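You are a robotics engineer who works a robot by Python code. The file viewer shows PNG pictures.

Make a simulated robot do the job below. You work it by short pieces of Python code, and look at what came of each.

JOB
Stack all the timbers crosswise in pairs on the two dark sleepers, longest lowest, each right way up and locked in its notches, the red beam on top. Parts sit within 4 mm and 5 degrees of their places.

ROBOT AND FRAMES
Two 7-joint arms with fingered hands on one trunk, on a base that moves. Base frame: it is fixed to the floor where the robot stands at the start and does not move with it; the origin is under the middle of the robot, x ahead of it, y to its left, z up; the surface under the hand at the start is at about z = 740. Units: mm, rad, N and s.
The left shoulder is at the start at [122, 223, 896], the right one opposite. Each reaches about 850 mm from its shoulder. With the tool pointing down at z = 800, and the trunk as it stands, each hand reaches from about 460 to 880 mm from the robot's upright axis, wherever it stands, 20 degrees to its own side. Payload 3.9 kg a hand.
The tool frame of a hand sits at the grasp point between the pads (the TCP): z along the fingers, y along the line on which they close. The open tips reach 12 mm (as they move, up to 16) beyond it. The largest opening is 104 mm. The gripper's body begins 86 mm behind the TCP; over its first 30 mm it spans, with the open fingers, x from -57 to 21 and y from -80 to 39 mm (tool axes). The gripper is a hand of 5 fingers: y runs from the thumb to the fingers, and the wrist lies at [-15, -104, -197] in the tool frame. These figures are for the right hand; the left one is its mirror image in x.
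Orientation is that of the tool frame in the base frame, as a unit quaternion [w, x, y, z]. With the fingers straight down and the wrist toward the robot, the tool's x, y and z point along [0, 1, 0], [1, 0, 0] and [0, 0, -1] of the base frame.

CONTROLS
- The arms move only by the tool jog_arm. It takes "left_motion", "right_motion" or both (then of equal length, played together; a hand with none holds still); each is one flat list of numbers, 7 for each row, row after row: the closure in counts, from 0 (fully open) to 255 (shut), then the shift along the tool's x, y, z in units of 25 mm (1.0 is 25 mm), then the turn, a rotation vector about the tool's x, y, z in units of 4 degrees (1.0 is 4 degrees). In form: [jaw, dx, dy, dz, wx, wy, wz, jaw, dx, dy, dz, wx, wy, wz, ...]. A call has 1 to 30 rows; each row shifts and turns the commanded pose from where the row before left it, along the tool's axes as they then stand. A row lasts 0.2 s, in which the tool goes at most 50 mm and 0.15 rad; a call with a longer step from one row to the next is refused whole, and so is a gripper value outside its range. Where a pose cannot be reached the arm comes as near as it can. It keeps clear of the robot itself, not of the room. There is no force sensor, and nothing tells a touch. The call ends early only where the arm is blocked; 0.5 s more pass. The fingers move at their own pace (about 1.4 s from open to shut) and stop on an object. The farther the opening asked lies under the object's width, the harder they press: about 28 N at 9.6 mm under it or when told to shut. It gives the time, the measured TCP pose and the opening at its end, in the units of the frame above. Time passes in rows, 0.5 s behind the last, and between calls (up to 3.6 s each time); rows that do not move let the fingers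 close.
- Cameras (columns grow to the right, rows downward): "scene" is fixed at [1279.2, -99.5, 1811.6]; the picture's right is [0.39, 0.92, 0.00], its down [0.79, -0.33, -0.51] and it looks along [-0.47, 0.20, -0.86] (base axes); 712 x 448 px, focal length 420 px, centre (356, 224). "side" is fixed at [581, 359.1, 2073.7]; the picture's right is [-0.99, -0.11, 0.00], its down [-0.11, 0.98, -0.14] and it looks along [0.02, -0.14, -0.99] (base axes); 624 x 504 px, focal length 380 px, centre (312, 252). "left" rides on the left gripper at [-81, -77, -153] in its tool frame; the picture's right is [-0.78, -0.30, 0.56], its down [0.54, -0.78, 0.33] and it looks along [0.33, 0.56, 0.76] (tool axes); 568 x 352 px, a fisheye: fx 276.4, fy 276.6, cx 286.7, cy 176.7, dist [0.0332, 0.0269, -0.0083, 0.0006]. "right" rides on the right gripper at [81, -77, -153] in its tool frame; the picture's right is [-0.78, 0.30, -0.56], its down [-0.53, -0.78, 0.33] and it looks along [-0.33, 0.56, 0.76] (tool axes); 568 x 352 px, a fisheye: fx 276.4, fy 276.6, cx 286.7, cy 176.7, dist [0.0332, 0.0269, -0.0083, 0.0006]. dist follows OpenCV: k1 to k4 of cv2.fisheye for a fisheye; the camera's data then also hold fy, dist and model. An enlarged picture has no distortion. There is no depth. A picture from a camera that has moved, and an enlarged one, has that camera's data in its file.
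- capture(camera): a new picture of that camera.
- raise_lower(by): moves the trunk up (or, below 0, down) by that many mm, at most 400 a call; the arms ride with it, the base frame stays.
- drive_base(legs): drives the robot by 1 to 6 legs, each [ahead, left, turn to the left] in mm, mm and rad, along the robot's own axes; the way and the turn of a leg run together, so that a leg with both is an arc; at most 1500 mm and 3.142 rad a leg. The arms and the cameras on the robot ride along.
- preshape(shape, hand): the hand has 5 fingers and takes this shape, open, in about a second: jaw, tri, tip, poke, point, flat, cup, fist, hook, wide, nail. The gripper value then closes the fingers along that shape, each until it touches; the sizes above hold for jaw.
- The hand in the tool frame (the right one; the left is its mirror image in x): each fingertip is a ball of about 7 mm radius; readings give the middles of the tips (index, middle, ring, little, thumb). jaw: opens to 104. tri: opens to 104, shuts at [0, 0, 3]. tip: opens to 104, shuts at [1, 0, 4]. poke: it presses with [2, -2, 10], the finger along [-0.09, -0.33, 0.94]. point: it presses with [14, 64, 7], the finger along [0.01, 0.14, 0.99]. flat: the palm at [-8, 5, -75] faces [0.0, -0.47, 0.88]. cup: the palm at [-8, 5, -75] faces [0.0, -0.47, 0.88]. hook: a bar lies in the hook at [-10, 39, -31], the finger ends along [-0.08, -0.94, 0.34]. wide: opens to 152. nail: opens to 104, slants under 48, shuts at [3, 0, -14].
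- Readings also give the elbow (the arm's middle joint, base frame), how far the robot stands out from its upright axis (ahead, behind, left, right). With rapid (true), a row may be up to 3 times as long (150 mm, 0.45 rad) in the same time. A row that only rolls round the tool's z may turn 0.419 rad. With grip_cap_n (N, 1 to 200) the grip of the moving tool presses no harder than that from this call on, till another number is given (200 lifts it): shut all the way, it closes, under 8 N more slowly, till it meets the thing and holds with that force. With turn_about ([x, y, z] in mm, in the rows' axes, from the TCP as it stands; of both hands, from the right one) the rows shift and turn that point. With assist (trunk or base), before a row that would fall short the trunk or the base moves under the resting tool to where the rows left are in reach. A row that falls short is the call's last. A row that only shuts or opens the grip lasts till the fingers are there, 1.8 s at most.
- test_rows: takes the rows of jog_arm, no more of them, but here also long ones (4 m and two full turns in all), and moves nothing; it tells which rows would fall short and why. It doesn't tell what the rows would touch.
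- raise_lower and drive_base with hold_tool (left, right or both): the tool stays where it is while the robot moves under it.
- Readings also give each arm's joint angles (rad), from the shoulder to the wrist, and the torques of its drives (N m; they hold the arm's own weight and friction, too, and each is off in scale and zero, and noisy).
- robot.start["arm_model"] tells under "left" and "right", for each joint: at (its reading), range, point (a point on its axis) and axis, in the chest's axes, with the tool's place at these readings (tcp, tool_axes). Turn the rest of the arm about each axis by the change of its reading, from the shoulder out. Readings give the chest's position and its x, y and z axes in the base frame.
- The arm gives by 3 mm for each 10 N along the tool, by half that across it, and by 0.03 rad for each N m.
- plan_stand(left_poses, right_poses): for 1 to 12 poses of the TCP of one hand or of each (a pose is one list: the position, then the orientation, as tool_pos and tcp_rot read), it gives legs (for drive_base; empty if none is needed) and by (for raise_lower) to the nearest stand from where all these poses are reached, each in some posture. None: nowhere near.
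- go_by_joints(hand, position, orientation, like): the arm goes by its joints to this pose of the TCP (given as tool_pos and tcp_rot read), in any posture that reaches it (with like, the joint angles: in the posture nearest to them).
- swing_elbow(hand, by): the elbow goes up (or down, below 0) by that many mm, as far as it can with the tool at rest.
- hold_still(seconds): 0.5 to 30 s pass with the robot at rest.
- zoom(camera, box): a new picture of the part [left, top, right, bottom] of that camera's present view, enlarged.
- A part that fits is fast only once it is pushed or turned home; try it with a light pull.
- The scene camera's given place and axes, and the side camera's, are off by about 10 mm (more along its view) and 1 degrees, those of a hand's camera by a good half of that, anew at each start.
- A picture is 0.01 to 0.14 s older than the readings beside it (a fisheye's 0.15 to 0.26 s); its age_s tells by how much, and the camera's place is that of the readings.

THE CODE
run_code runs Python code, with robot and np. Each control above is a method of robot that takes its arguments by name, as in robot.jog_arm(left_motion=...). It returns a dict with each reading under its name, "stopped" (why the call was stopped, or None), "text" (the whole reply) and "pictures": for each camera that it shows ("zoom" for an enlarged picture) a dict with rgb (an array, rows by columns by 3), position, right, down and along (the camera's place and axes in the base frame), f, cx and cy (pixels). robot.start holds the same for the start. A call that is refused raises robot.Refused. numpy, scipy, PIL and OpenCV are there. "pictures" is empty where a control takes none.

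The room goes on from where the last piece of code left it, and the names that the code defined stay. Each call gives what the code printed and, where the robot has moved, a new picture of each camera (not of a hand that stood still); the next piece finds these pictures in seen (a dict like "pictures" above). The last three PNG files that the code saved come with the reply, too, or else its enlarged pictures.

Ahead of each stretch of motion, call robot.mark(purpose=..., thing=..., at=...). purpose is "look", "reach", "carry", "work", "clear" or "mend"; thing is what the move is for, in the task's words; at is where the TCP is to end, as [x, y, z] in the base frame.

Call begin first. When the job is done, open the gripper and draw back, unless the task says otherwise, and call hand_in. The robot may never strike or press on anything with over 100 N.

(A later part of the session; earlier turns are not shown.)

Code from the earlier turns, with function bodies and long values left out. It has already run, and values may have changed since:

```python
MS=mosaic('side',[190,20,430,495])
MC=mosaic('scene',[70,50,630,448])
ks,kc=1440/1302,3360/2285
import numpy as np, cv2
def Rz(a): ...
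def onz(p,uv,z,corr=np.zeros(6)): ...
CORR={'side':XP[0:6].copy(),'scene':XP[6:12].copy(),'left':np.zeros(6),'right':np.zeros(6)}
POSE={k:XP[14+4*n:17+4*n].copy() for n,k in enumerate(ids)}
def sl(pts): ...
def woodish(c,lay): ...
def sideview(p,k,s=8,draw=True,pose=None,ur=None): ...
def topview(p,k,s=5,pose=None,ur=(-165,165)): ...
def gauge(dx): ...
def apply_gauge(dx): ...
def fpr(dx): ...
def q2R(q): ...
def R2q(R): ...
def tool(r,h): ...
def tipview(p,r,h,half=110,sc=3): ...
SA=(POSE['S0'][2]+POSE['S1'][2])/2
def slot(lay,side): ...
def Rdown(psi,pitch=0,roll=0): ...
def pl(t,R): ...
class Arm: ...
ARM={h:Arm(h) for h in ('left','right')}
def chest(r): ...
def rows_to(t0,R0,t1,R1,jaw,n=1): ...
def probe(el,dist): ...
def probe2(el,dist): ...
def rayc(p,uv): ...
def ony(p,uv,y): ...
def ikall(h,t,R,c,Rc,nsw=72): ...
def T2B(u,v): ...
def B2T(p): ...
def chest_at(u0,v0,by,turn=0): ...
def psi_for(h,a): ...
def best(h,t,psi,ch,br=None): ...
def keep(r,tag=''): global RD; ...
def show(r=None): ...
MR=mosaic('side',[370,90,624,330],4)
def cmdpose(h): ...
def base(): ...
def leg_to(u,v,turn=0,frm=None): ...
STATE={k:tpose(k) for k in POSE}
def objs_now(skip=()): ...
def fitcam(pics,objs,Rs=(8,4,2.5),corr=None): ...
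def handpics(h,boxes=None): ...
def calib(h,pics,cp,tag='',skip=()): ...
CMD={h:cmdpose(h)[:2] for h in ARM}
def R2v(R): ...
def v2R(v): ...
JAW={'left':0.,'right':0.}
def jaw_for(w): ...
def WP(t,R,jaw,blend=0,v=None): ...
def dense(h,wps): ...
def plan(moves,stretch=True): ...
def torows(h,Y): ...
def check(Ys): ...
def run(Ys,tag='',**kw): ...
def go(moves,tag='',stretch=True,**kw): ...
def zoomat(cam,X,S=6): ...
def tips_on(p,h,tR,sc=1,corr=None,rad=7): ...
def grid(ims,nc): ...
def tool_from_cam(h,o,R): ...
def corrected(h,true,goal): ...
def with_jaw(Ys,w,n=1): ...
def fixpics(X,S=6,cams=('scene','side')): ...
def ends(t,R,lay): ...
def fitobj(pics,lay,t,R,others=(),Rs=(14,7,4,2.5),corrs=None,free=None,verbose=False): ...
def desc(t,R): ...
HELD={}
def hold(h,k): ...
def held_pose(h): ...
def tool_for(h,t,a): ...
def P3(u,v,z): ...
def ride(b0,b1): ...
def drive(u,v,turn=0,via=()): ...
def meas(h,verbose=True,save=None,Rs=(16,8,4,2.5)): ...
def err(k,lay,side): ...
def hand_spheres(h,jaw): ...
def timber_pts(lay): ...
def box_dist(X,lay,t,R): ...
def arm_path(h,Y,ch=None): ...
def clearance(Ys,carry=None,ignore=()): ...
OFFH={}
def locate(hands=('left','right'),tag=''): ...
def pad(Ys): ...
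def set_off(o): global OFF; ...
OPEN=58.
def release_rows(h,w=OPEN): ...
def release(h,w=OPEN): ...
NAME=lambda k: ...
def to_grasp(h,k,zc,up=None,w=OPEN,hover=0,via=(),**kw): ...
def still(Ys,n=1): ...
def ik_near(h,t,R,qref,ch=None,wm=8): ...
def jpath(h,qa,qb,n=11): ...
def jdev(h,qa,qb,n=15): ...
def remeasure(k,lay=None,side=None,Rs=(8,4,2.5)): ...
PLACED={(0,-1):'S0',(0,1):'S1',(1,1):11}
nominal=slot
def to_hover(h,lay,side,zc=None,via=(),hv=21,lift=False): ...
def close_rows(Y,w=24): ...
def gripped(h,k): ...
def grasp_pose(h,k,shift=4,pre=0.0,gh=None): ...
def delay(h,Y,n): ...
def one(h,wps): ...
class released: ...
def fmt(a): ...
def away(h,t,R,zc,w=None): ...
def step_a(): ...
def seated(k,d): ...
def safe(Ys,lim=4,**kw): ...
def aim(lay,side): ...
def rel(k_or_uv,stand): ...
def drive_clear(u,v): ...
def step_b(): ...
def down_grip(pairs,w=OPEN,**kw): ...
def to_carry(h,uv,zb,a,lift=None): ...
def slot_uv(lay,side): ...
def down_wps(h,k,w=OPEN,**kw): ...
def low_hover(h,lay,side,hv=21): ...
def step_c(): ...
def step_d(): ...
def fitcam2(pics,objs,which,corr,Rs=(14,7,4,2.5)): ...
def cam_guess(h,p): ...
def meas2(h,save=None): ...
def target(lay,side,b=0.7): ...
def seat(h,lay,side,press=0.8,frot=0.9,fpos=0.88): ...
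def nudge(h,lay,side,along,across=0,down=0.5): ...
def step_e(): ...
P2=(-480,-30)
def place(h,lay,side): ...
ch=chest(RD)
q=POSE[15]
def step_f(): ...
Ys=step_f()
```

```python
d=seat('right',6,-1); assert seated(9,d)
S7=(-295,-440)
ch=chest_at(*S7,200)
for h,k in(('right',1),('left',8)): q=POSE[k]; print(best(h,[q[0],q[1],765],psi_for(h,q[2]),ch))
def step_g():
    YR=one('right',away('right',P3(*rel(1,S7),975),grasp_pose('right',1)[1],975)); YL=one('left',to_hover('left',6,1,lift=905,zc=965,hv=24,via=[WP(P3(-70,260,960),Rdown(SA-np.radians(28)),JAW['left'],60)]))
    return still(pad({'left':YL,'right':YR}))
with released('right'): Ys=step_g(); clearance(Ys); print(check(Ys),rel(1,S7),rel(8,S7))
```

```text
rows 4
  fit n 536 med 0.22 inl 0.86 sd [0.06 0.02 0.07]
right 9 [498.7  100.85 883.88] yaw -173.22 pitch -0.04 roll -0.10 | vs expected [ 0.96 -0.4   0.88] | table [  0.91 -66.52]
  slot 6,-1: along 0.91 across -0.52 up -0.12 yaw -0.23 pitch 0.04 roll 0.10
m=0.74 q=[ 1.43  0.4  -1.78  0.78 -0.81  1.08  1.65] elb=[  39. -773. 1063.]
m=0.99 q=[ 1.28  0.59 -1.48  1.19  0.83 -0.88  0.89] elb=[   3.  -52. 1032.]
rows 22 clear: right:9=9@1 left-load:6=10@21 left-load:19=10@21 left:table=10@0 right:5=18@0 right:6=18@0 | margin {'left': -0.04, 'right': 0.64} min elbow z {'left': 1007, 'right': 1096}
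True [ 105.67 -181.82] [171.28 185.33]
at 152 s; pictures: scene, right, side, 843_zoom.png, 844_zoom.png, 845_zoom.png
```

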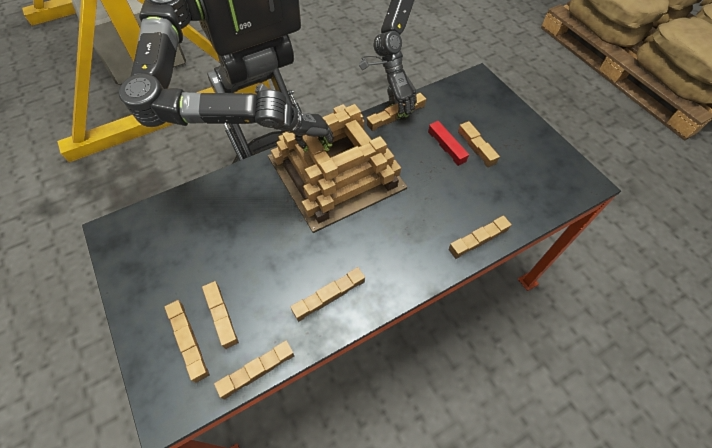

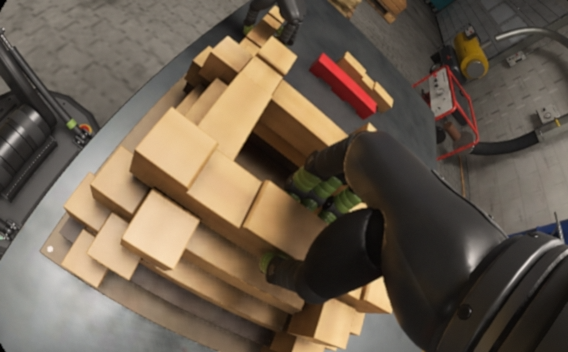

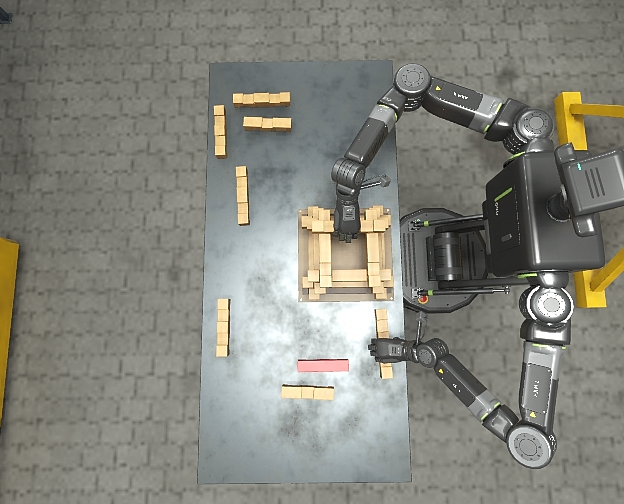

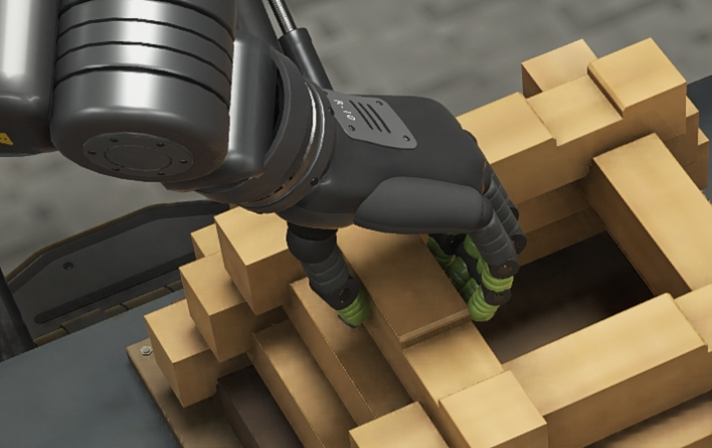

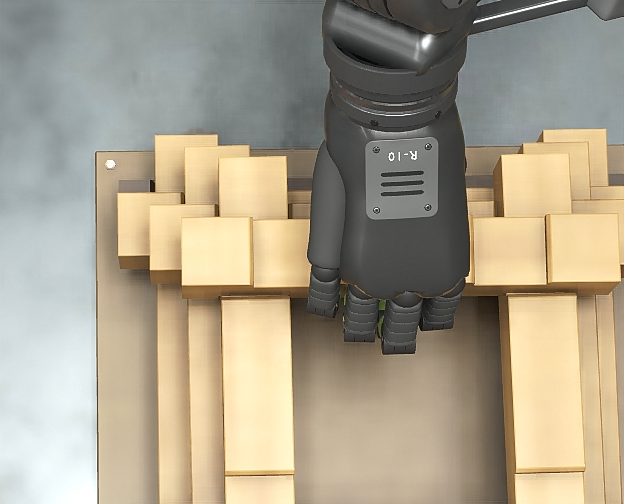

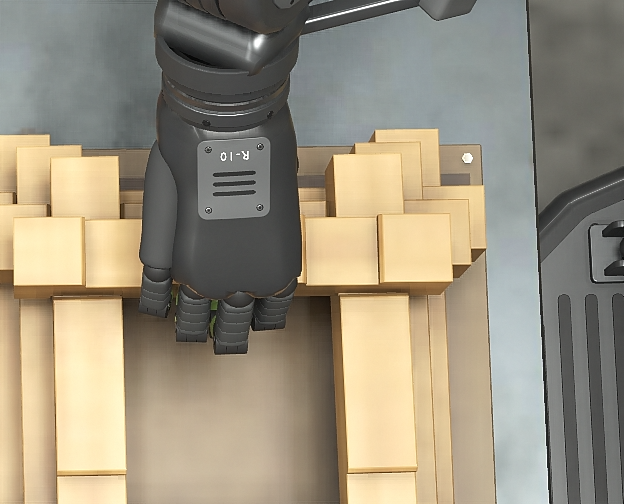

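```python
release('right'); robot.mark(purpose='carry',thing=NAME(15),at=fmt(slot(6,1)[0]+[0,0,22]))
run(step_g(),'hover'); show(); remeasure(9,side=-1); meas('left',save='a.png'); err(15,6,1); aim(6,1)
```

```text
t 158.6 stopped None base [13.7, 67.0, 0.123] chest [10.2, 68.4, 1136.0] out [654.0, 392.0, 496.0, 438.0]
  left [477.4 226.8 928.9] psi -84.84 z [-0.23 -0.01] w 29.4 q [1.623, 0.737, -1.557, 1.628, 2.012, -1.094, -0.819] elb [250.1, 527.6, 1129.3]
  right [617.2  -2.2 974.4] psi 97.57 z [ 0.01 -0.11] w 57.9 q [1.62, 0.513, -1.365, 1.0, 2.021, -1.422, -1.107] elb [384.6, -253.5, 1131.1]
9 moved [-0.04 -0.07  0.2 ] 0.17 deg n 770 inl 0.84
  slot 6,-1: along 0.86 across -0.58 up 0.09 yaw -0.21 pitch -0.05 roll -0.03
  fit n 474 med 0.25 inl 0.90 sd [0.06 0.02 0.06]
left 15 [476.2  228.24 908.99] yaw 7.83 pitch -0.16 roll -0.83 | vs expected [-5.11 -3.98  1.19] | table [-5.87 62.67]
  slot 6,1: along -5.87 across -3.33 up 24.99 yaw 0.81 pitch -0.16 roll -0.83
  target off nominal [-0.31 -0.   -0.2 ] 0.00
at 159 s; pictures: scene, right, left, side, a.png
```

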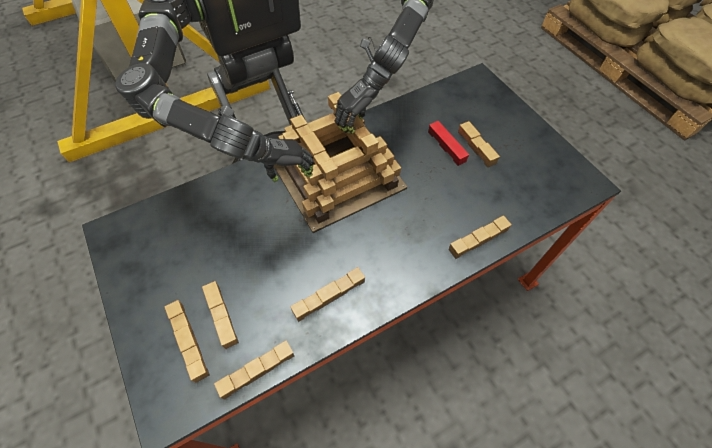

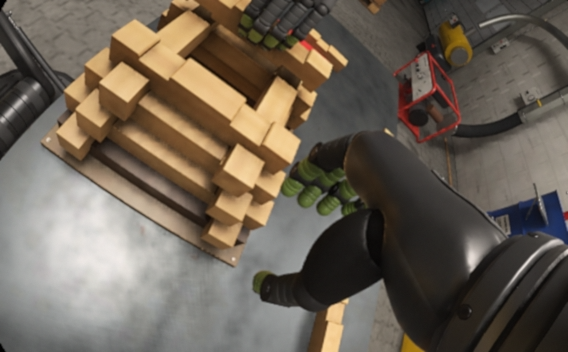

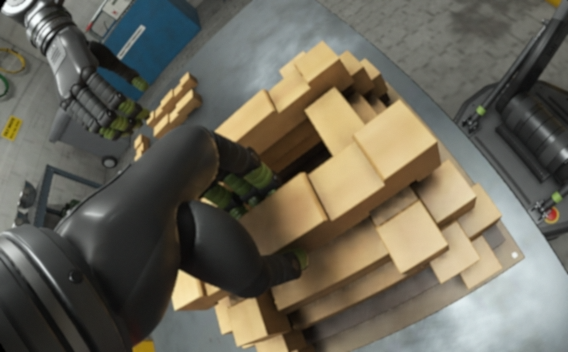

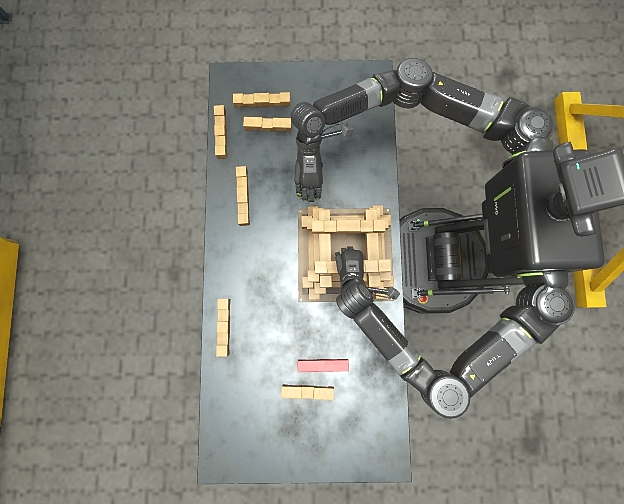

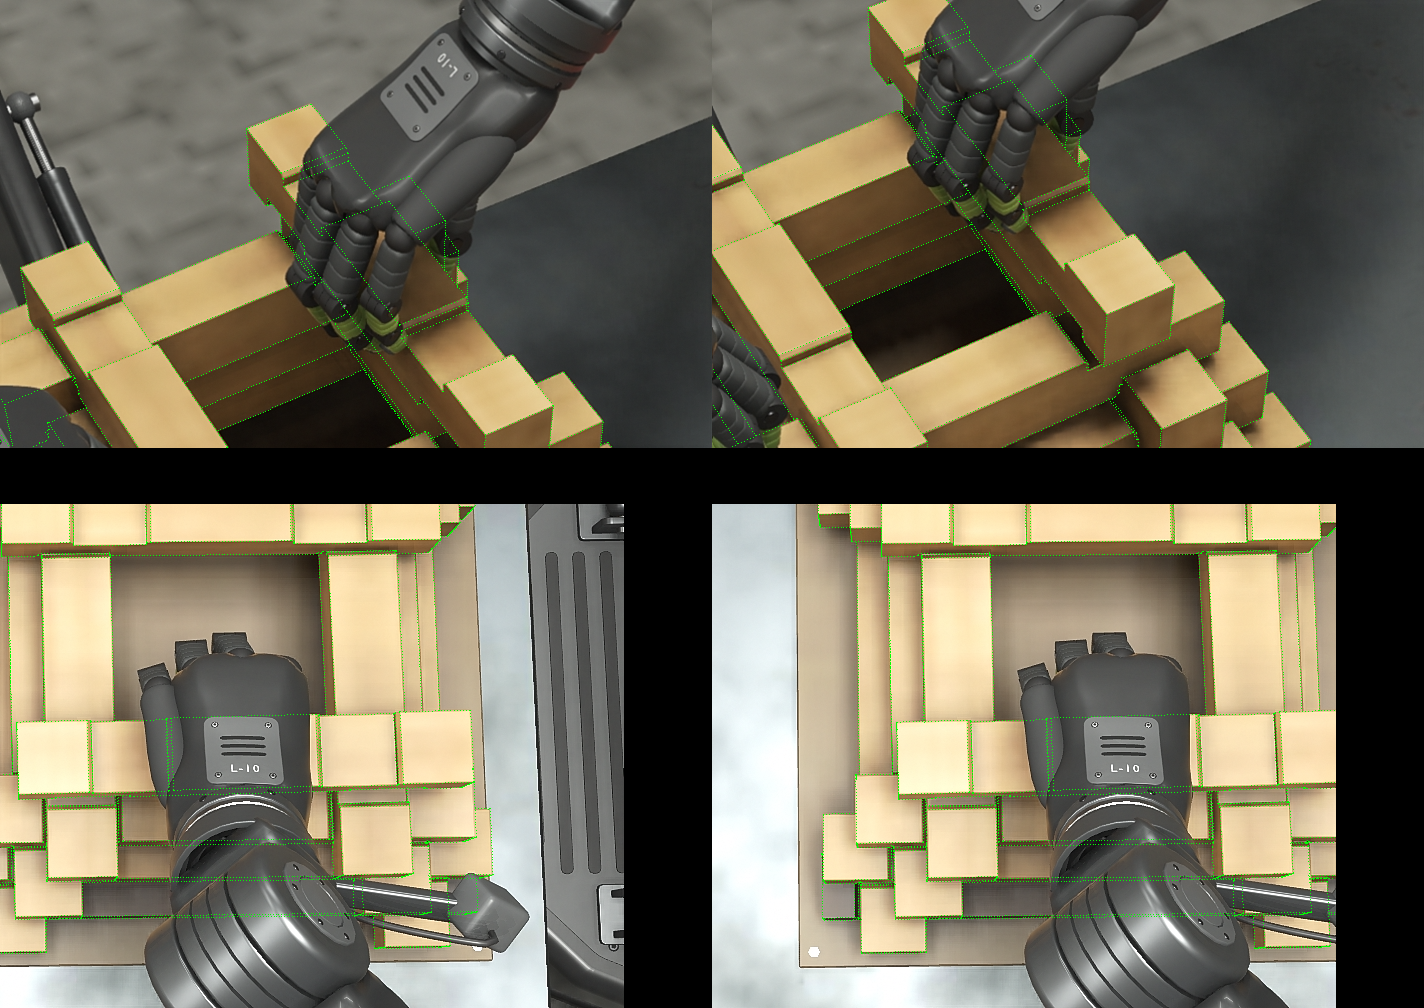

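```python
def place(h,lay,side,hv=21):
    k=HELD[h][0]; robot.mark(purpose='carry',thing=NAME(k),at=fmt(slot(lay,side)[0]+[0,0,22]))
    Ys=still(plan({h:low_hover(h,lay,side,hv)})); safe(Ys,lim=2); run(Ys,'hover'); meas(h); d,dy=err(k,lay,side); aim(lay,side)
    assert abs(d[0])<4 and abs(d[1])<4
    d=seat(h,lay,side); print('seated',seated(k,d)); return d
d=place('left',6,1,hv=20); show()
```

```text
rows 3 clear: left-load:6=6@2 left-load:19=6@2 | margin {'left': 0.85} min elbow z {'left': 1124}
  fit n 522 med 0.19 inl 0.91 sd [0.04 0.02 0.05]
left 15 [481.62 232.93 903.26] yaw 6.56 pitch -0.55 roll 0.51 | vs expected [ 0.31  0.71 -0.54] | table [ 0.08 66.67]
  slot 6,1: along 0.08 across 0.67 up 19.26 yaw -0.45 pitch -0.55 roll 0.51
  target off nominal [-0.31 -0.   -0.2 ] 0.00
rows 4
  fit n 538 med 0.21 inl 0.93 sd [0.04 0.02 0.05]
left 15 [481.04 232.16 886.44] yaw 7.13 pitch -1.59 roll 0.28 | vs expected [-0.27 -0.06  3.44] | table [-0.58 65.97]
  slot 6,1: along -0.58 across -0.03 up 2.44 yaw 0.12 pitch -1.59 roll 0.28
seated False
t 160.9 stopped None base [13.6, 67.1, 0.123] chest [9.5, 67.4, 1136.2] out [653.0, 393.0, 492.0, 438.0]
  left [483.2 230.6 905.8] psi -85.30 z [0.32 0.7 ] w 29.9 q [1.581, 0.723, -1.564, 1.599, 1.983, -1.08, -0.86] elb [250.7, 528.1, 1118.6]
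  right [617.1  -2.7 974.3] psi 97.57 z [ 0.12 -0.11] w 57.9 q [1.62, 0.513, -1.365, 1.0, 2.021, -1.422, -1.107] elb [384.6, -253.5, 1131.1]
at 161 s; pictures: scene, left, side, 869_zoom.png, 870_zoom.png, 871_zoom.png
```

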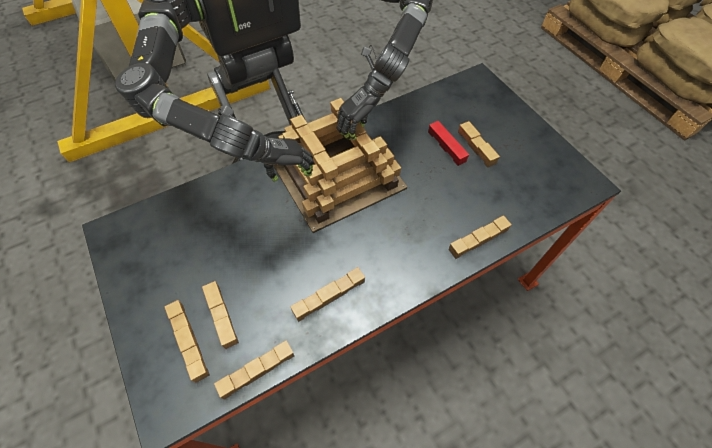

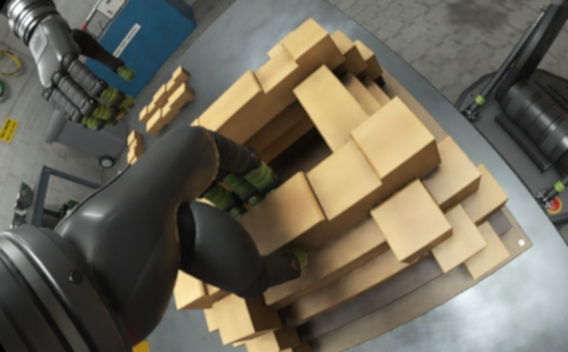

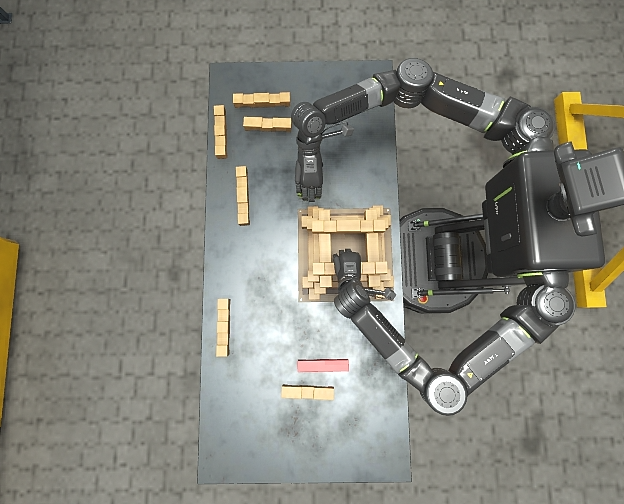

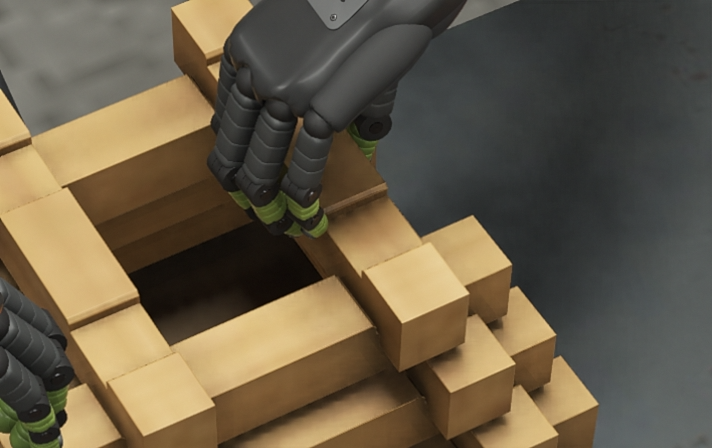

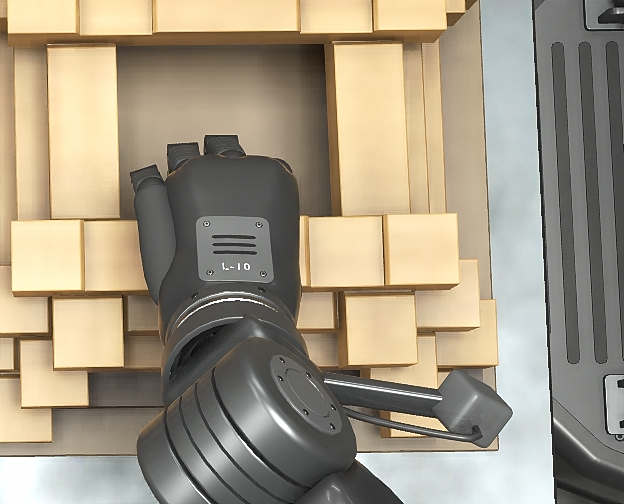

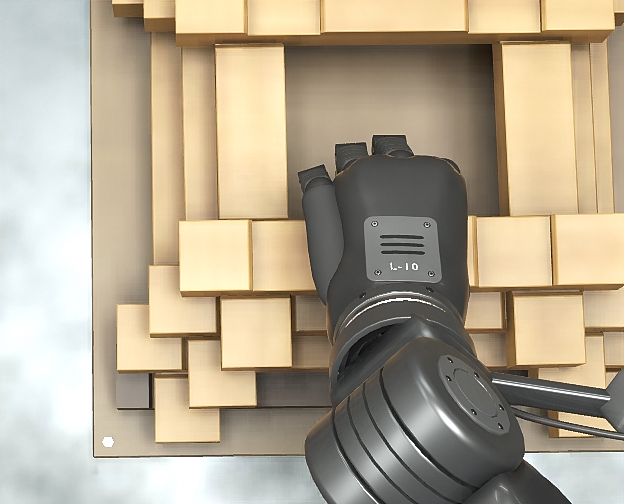

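```python
def target(lay,side,b=0.45):
    ts,a=nominal(lay,side); Rn=Rz(a); al=[];ac=[];pos=[]; bsp=120-9*(lay-1)
    for s in(-1,1):
        t,R=STATE[PLACED[(lay-1,s)]]; off=0 if lay==10 else 120-9*lay
        cands=[t+R@[e*off,0,22] for e in(-1,1)]; X=min(cands,key=lambda x:np.linalg.norm(x-ts)); d=Rn.T@(X-ts); pos.append(d[0]); al.append(d[0]-np.sign(d[0])*bsp); ac.append(d[1])
    o=np.argsort(pos); pos=np.array(pos)[o]; al=np.array(al)[o]; ac=np.array(ac)[o]
    lo,hi=al.max()-b,al.min()+b; along=np.clip(0,lo,hi) if lo<hi else al.mean()
    ac2=ac-np.clip(ac,-b,b); target.info=(al,ac)
    return ts+Rn@[along,ac2.mean(),0]+[0,0,-0.2],a+(ac2[1]-ac2[0])/(pos[1]-pos[0])
aim(6,1); print(target.info)
robot.mark(purpose='work',thing=NAME(15),at=fmt(slot(6,1)[0]+[0,0,22]))
d=nudge('left',6,1,-0.9); print(seated(15,d))
```

```text
target off nominal [-1.01 -0.   -0.2 ] 0.00
(array([-1.64, -0.39]), array([ 0.15, -0.21]))
  fit n 533 med 0.23 inl 0.92 sd [0.04 0.02 0.05]
left 15 [481.13 232.09 886.54] yaw 7.16 pitch -1.59 roll 0.22 | vs expected [0.98 0.04 0.6 ] | table [-0.51 65.89]
  slot 6,1: along -0.51 across -0.11 up 2.54 yaw 0.14 pitch -1.59 roll 0.22
False
at 161 s; pictures: scene, side, 875_zoom.png, 876_zoom.png, 877_zoom.png
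```

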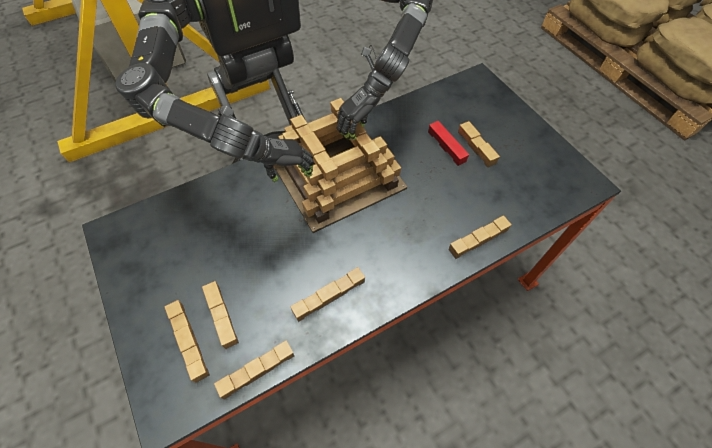

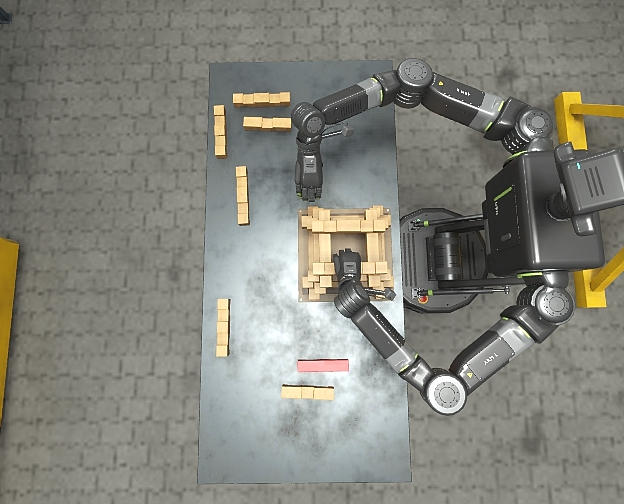

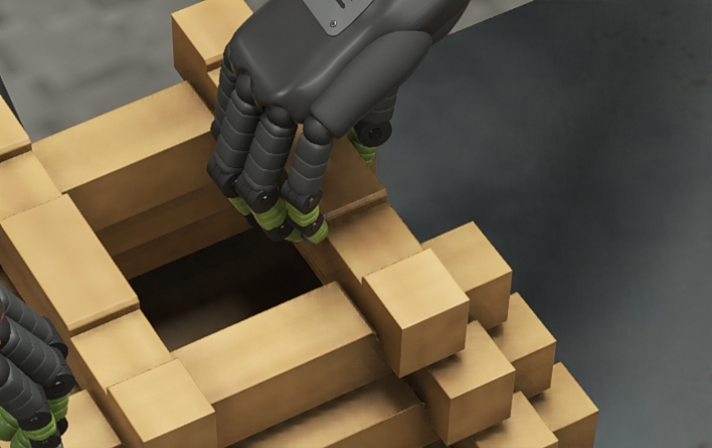

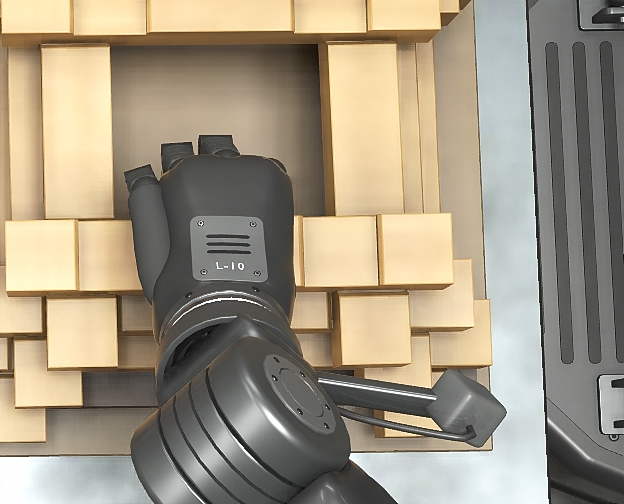

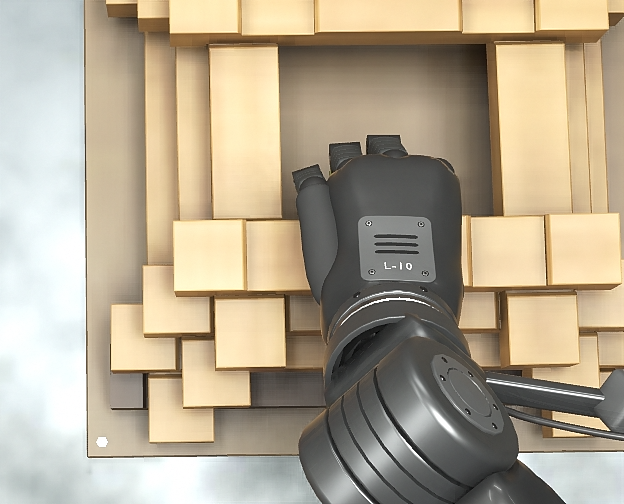

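```python
robot.mark(purpose='mend',thing=NAME(15),at=fmt(slot(6,1)[0]+[0,0,22]))
t,R=CMD['left']; j=JAW['left']
run({'left':np.array([np.r_[t+[0,0,4],R2v(R),j],np.r_[t+[0,0,8],R2v(R),j]])},'ease')
meas('left',Rs=(10,5,2.5)); err(15,6,1); remeasure(19,side=-1); remeasure(6,side=1); aim(6,1); print(target.info)
```

```text
fit n 510 med 0.17 inl 0.95 sd [0.05 0.02 0.05]
left 15 [481.36 233.53 891.21] yaw 7.21 pitch -0.23 roll 0.33 | vs expected [ 0.24  1.44 -3.32] | table [-0.1  67.29]
  slot 6,1: along -0.10 across 1.29 up 7.21 yaw 0.20 pitch -0.23 roll 0.33
19 moved [ 0.66  0.07 -0.05] 0.24 deg n 490 inl 0.90
  slot 5,-1: along 0.17 across 0.24 up 0.01 yaw 0.53 pitch 0.06 roll 0.19
6 moved [0.27 0.02 0.09] 0.22 deg n 484 inl 0.94
  slot 5,1: along -0.19 across 0.07 up 0.15 yaw 0.35 pitch 0.08 roll 0.33
  target off nominal [-0.33  0.   -0.2 ] 0.00
(array([-0.78, -0.34]), array([ 0.14, -0.22]))
at 162 s; pictures: scene, left, side, 889_zoom.png, 890_zoom.png, 891_zoom.png
```

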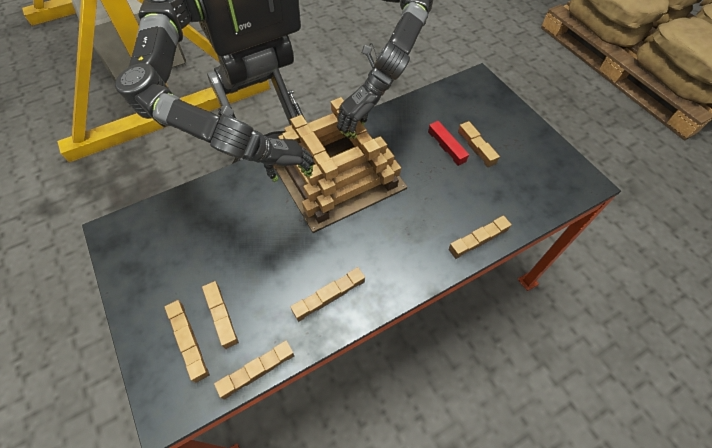

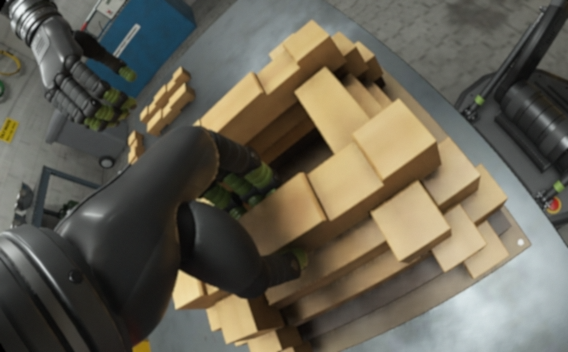

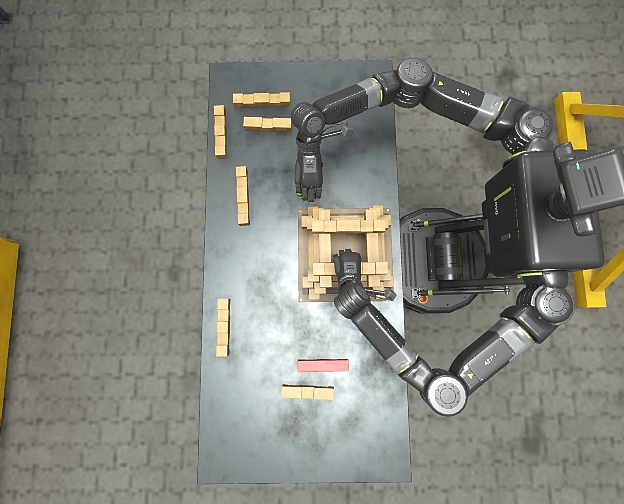

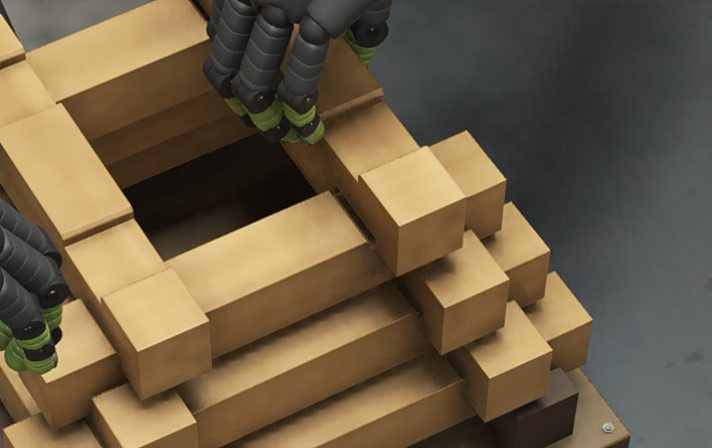

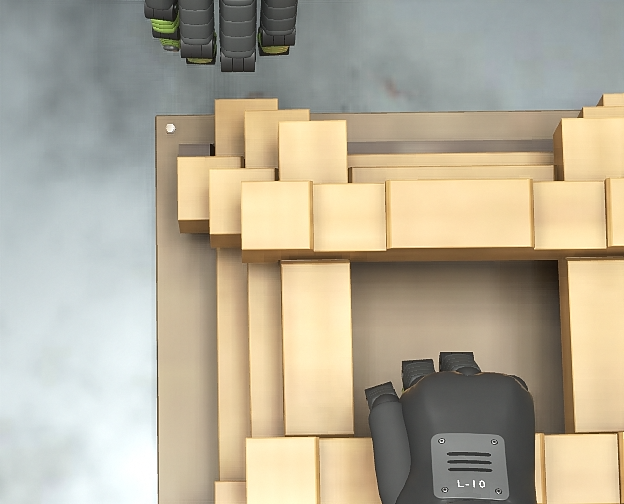

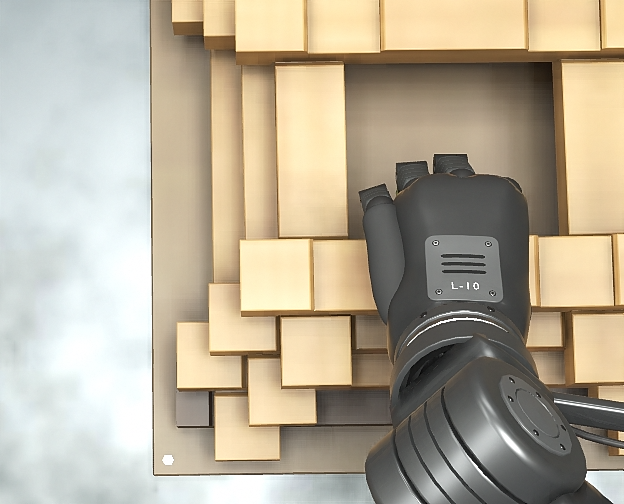

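```python
t,R=CMD['left']; j=JAW['left']; dd=Rz(SA)@np.array([-0.4,-0.3,0])
run({'left':np.array([np.r_[t+dd-[0,0,3],R2v(R),j],np.r_[t+dd-[0,0,6],R2v(R),j],np.r_[t+dd-[0,0,8.5],R2v(R),j]])},'seat')
meas('left',Rs=(10,5,2.5)); d,_=err(15,6,1); print(seated(15,d))
```

```text
fit n 520 med 0.18 inl 0.96 sd [0.05 0.02 0.05]
left 15 [480.94 232.26 884.04] yaw 7.37 pitch -0.06 roll 0.05 | vs expected [-0.06 -0.93  1.33] | table [-0.67 66.08]
  slot 6,1: along -0.67 across 0.08 up 0.04 yaw 0.36 pitch -0.06 roll 0.05
True
at 163 s; pictures: scene, left, side, 895_zoom.png, 896_zoom.png, 897_zoom.png
```

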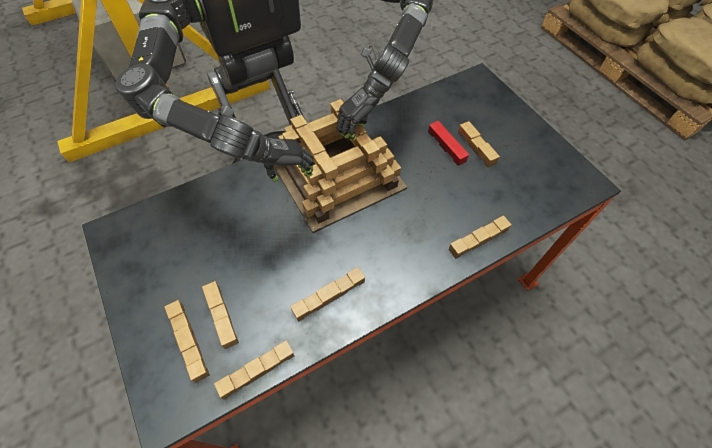

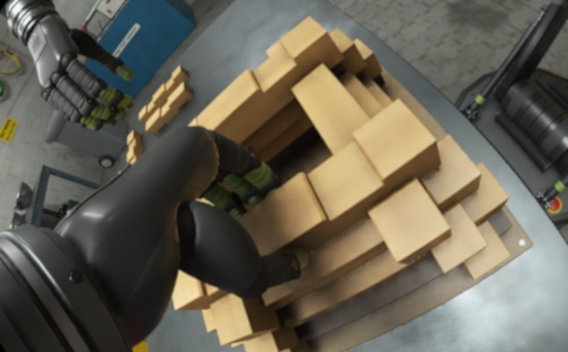

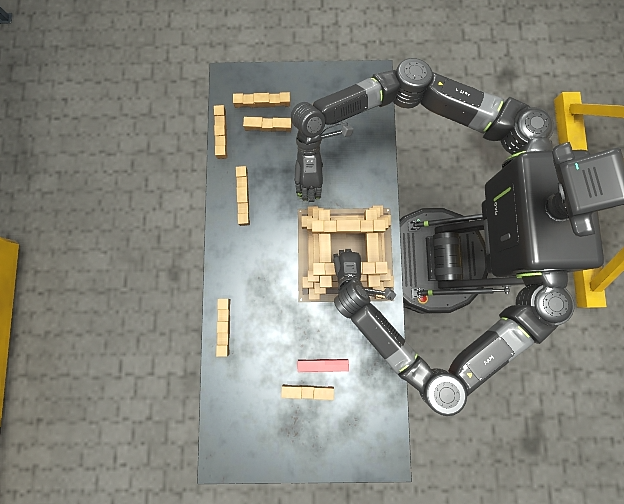

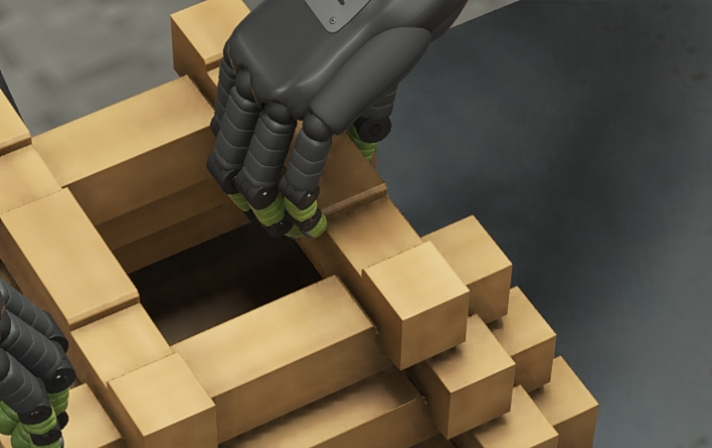

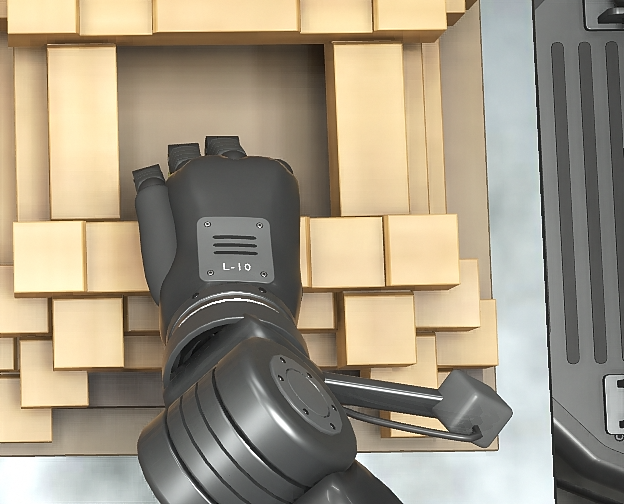

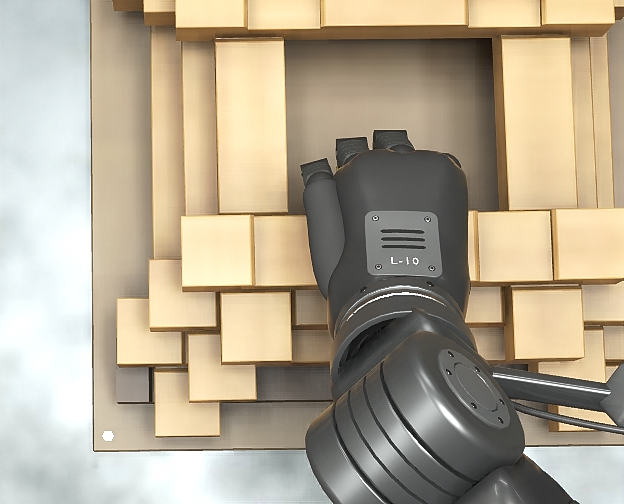

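```python
for nm,uv,z in (('plate',(1829,935),5),('plate',(1870,981),5),('plate',(1913,953),5),('leg',(1846,937),5),('leg',(1875,968),5),('leg',(1900,950),5)):
    print(nm,B2T(onz(MC,np.array(uv)*kc,z,CORR['scene'])))
for nm,uv in (('far right',(108,233)),('near right',(1098,218)),('far left',(41,2515)),('near left',(1201,2505))): print(nm,B2T(onz(MS,np.array(uv)*ks,740,CORR['side'])))
for uv in ((250,418),(180,430),(335,425),(300,838),(230,835),(490,650),(485,700),(120,480)):
    X=onz(MR,uv,170,CORR['side']); print('base rim',X,np.linalg.norm(X[:2]-[-3,0]).round(0))
S7=(-275,-370); ch=chest_at(*S7,200)
for h,k in(('right',1),('left',8)): q=POSE[k]; print(best(h,[q[0],q[1],765],psi_for(h,q[2]),ch))
```

```text
plate [446.06 694.4 ]
plate [512.04 697.46]
plate [510.02 763.1 ]
leg [457.5  709.72]
leg [502.8 713. ]
leg [499.97 752.7 ]
far right [ 498.4  -747.67]
near right [-199.7 -748.3]
far left [498.39 747.03]
near left [-198.25  748.02]
base rim [  33.34 -279.09  170.  ] 281.0
base rim [ 121.89 -253.32  170.  ] 282.0
base rim [ -76.04 -281.68  170.  ] 291.0
base rim [-63.19 251.64 170.  ] 259.0
base rim [ 23.17 257.51 170.  ] 259.0
base rim [-286.7    -9.94  170.  ] 284.0
base rim [-283.18   54.24  170.  ] 285.0
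base rim [ 193.6  -178.82  170.  ] 266.0
m=0.85 q=[ 1.39  0.59 -1.66  0.89 -0.91  1.13  1.62] elb=[  33. -756. 1058.]
m=0.91 q=[ 1.29  0.51 -1.53  1.28  0.73 -0.99  1.08] elb=[  37.   -7. 1030.]
at 163 s; pictures: none, as the robot has not moved
```

```python
def step_h():
    return plan({'left':away('left',P3(*rel(8,S7),975),grasp_pose('left',8)[1],975)})
with released('left'): safe(step_h())
release('left'); run(step_h(),'away'); remeasure(15,side=1); remeasure(9,side=-1)
drive_clear(*S7); robot.mark(purpose='reach',thing='the timbers of layer 7',at=fmt(grasp_pose('right',1)[0]))
drive(*S7); show(); locate(tag='S7')
```

```text
rows 17 clear: left:15=8@0 left:6=15@0 left:17=16@0 | margin {'left': 0.74} min elbow z {'left': 1118}
15 moved [-0.27  0.17 -0.25] 0.08 deg n 657 inl 0.97
  slot 6,1: along -0.92 across 0.28 up -0.21 yaw 0.38 pitch -0.11 roll -0.00
9 moved [ 0.01  0.06 -0.02] 0.04 deg n 773 inl 0.84
  slot 6,-1: along 0.87 across -0.52 up 0.07 yaw -0.18 pitch -0.07 roll -0.05
drive clearance {'left': (np.float64(47.6177534753434), '15'), 'right': (np.float64(69.85140245934151), '6')}
base [-268.73 -360.64] 0.03364974712252025
t 171.5 stopped None base [267.0, -224.0, 0.123] chest [260.7, -228.8, 1130.9] out [700.0, 394.0, 455.0, 439.0]
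  left [873.3   1.5 975.7] psi 10.23 z [-0.16 -0.01] w 57.3 q [1.916, 0.555, -1.848, 1.454, 1.253, -1.107, 1.077] elb [526.9, 185.8, 1201.8]
  right [ 866.7 -300.5  975.6] psi 97.45 z [ 0.01 -0.11] w 57.9 q [1.63, 0.517, -1.363, 1.011, 2.023, -1.428, -1.096] elb [632.5, -552.6, 1128.8]
left n 270 e 0.10 true-cmd [1.05 0.2  2.39] [0.25 0.3  0.03] true-reading [1.68 0.49 1.27]
right n 696 e 0.20 true-cmd [0.04 0.85 1.22] [0.17 0.06 0.  ] true-reading [-0.87  1.82 -0.46]
at 172 s; pictures: scene, right, left, side, 926_zoom.png, 927_zoom.png, 928_zoom.png
```

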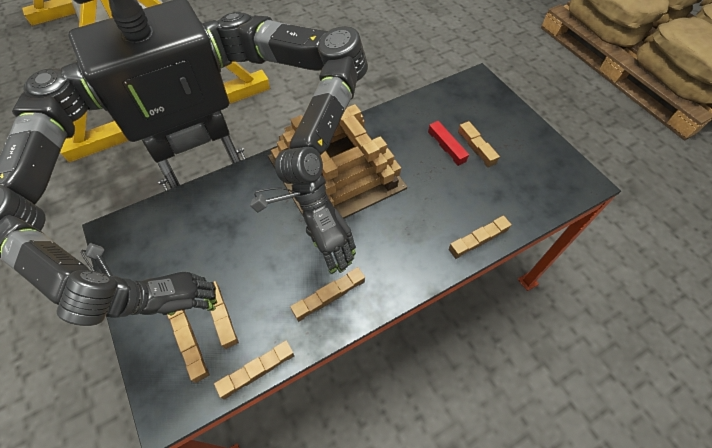

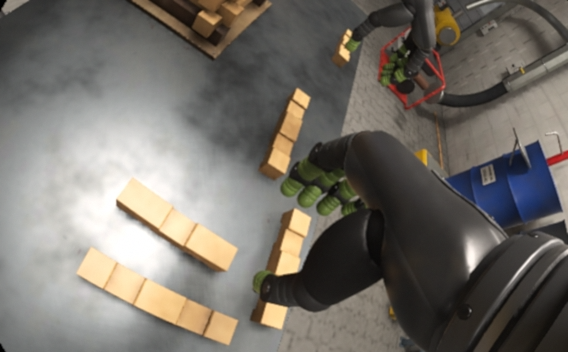

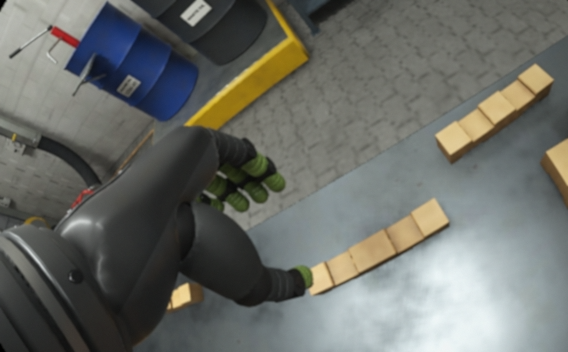

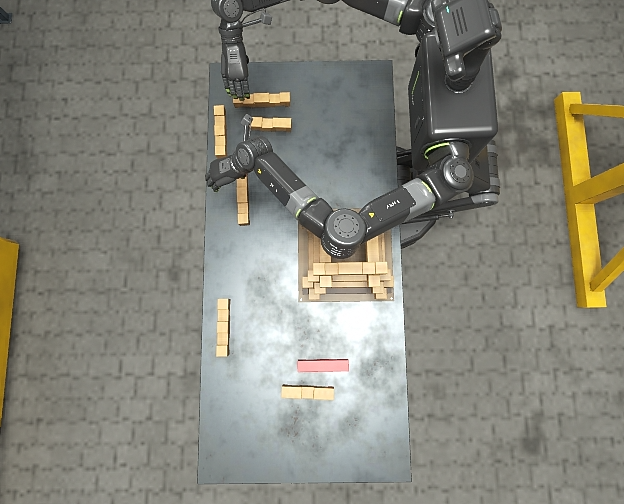

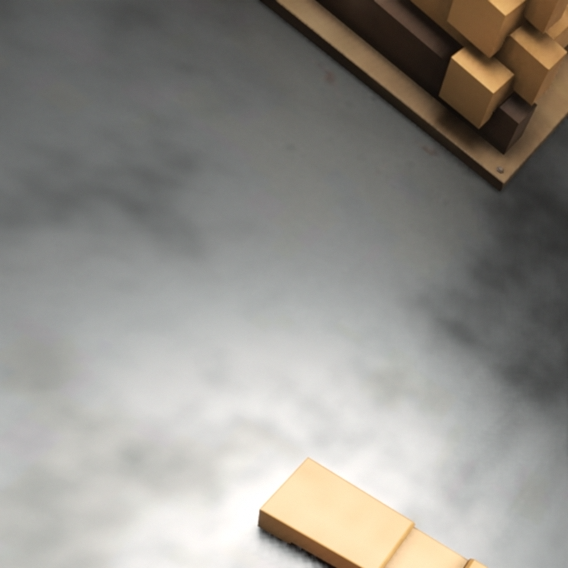

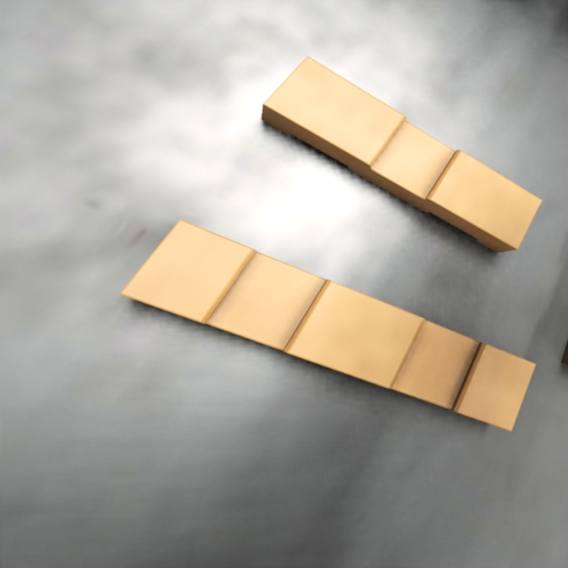

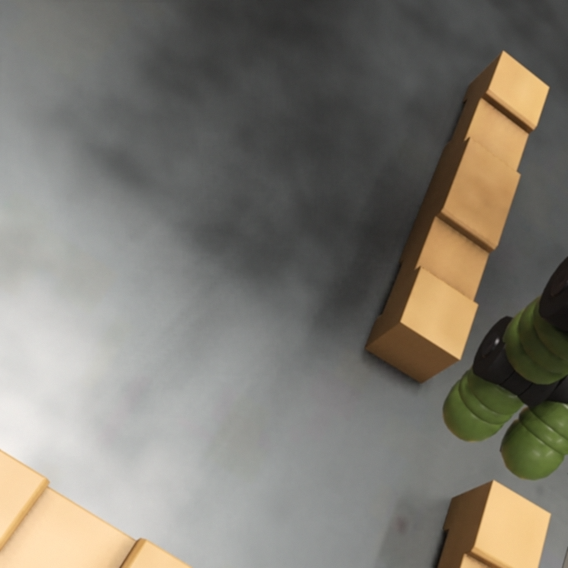

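```python
set_off((OFFH['left']+OFFH['right'])/2)
def down_grip(pairs,w=OPEN,**kw):
    Ys={}
    for h,k in pairs:
        t,R=grasp_pose(h,k,**kw); t=t-OFFH[h]-[0,0,0.5]; j=jaw_for(w)
        Ys[h]=[WP(t+[0,0,75],R,j,30),WP(t,R,j,v=22)]
    Ys=plan(Ys); safe(Ys,lim=2)
    robot.mark(purpose='reach',thing=' and '.join(NAME(k) for h,k in pairs),at=fmt(t))
    run({h:close_rows(Y) for h,Y in Ys.items()},'grip')
    for h,k in pairs: gripped(h,k)
down_grip([('left',8),('right',1)],gh=25); show()
assert all(25<RD[h+'_gripper_width']<34 for h in ARM)
X7=(-440,-80)
Ys=plan({'left':to_carry('left',rel(slot_uv(7,1),X7),948,slot(7,1)[1]),'right':to_carry('right',rel((-10,-340),X7),948,slot(7,-1)[1])}); safe(Ys)
robot.mark(purpose='carry',thing='the timbers of layer 7',at=fmt(slot(7,1)[0]+[0,0,25]))
run(Ys,'lift'); meas('left'); drive_clear(*X7); drive(*X7); show()
locate(['right'],'X7') if False else None
meas('left',save='a.png'); err(8,7,1); aim(7,1); meas('right');
```

```text
rows 9 clear: right:1=9@8 left:8=9@8 left:table=12@9 right:table=14@9 right:2=22@9 | margin {'left': 0.69, 'right': 0.57} min elbow z {'left': 1076, 'right': 1031}
  fit n 585 med 0.14 inl 0.96 sd [0.02 0.02 0.05]
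left 8 [872.17  -2.73 740.06] yaw 103.68 pitch 0.11 roll 0.06 moved [-1.79 -1.27  0.06] 3.47 deg in tool [ 2.65 -2.54 23.85] w 27.8
  fit n 514 med 0.12 inl 0.93 sd [0.03 0.02 0.06]
right 1 [ 852.73 -372.86  740.06] yaw 4.90 pitch -0.08 roll -0.48 moved [-0.94  1.02  0.06] -2.76 deg in tool [-2.74  0.53 25.02] w 28.0
t 175.0 stopped None base [267.0, -224.0, 0.123] chest [260.7, -227.7, 1132.0] out [691.0, 394.0, 430.0, 465.0]
  left [876.   -5.5 763.3] psi 10.23 z [-0.16 -0.01] w 27.8 q [1.552, 0.459, -1.967, 1.311, 0.894, -0.831, 1.33] elb [551.4, 161.5, 1091.6]
  right [ 848.8 -374.2  762.3] psi 97.45 z [ 0.01 -0.11] w 28.0 q [1.26, 0.62, -1.37, 0.96, 1.984, -1.215, -1.438] elb [602.7, -588.1, 1028.2]
rows 19 clear: left:table=12@0 right:table=14@0 | margin {'left': 0.56, 'right': 0.24} min elbow z {'left': 1092, 'right': 1027}
  fit n 527 med 0.13 inl 0.96 sd [0.02 0.02 0.04]
left 8 [749.68 -83.15 946.98] yaw 95.56 pitch -0.49 roll 0.26 | vs expected [-0.83  0.76 -1.02] | table [ 227.54 -279.78]
drive clearance {'left': (np.float64(26.395174145144512), '15'), 'right': (np.float64(127.93126564794433), '19')}
base [-438.15  -81.87] -0.13823759141672687
t 182.2 stopped None base [64.8, 32.0, 0.12] chest [55.9, 28.3, 1133.5] out [562.0, 393.0, 455.0, 596.0]
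  left [551.  171.6 968.1] psi 3.56 z [ 0.08 -0.08] w 28.5 q [1.953, 0.59, -1.826, 1.958, 1.127, -1.248, 1.424] elb [315.8, 453.8, 1212.2]
  right [ 521.4 -171.6  970.9] psi 9.82 z [0.47 0.2 ] w 28.7 q [1.639, 1.232, -1.426, 2.281, 1.101, -1.326, 1.042] elb [280.7, -470.4, 1134.0]
  fit n 463 med 0.12 inl 0.96 sd [0.04 0.02 0.05]
left 8 [546.76 173.6  946.62] yaw 95.02 pitch -0.69 roll 0.38 | vs expected [ 0.26 -3.12  0.18] | table [57.49 -0.18]
  slot 7,1: along -0.18 across -0.49 up 40.62 yaw -2.00 pitch -0.69 roll 0.38
  target off nominal [-0.01 -0.01 -0.2 ] 0.38
  fit n 598 med 0.17 inl 0.92 sd [0.03 0.02 0.04]
right 1 [ 519.   -174.57  947.82] yaw -81.22 pitch -0.28 roll -0.11 | vs expected [-2.79 -4.17  0.01] | table [ -12.57 -342.35]
at 182 s; pictures: scene, right, left, side, a.png
```

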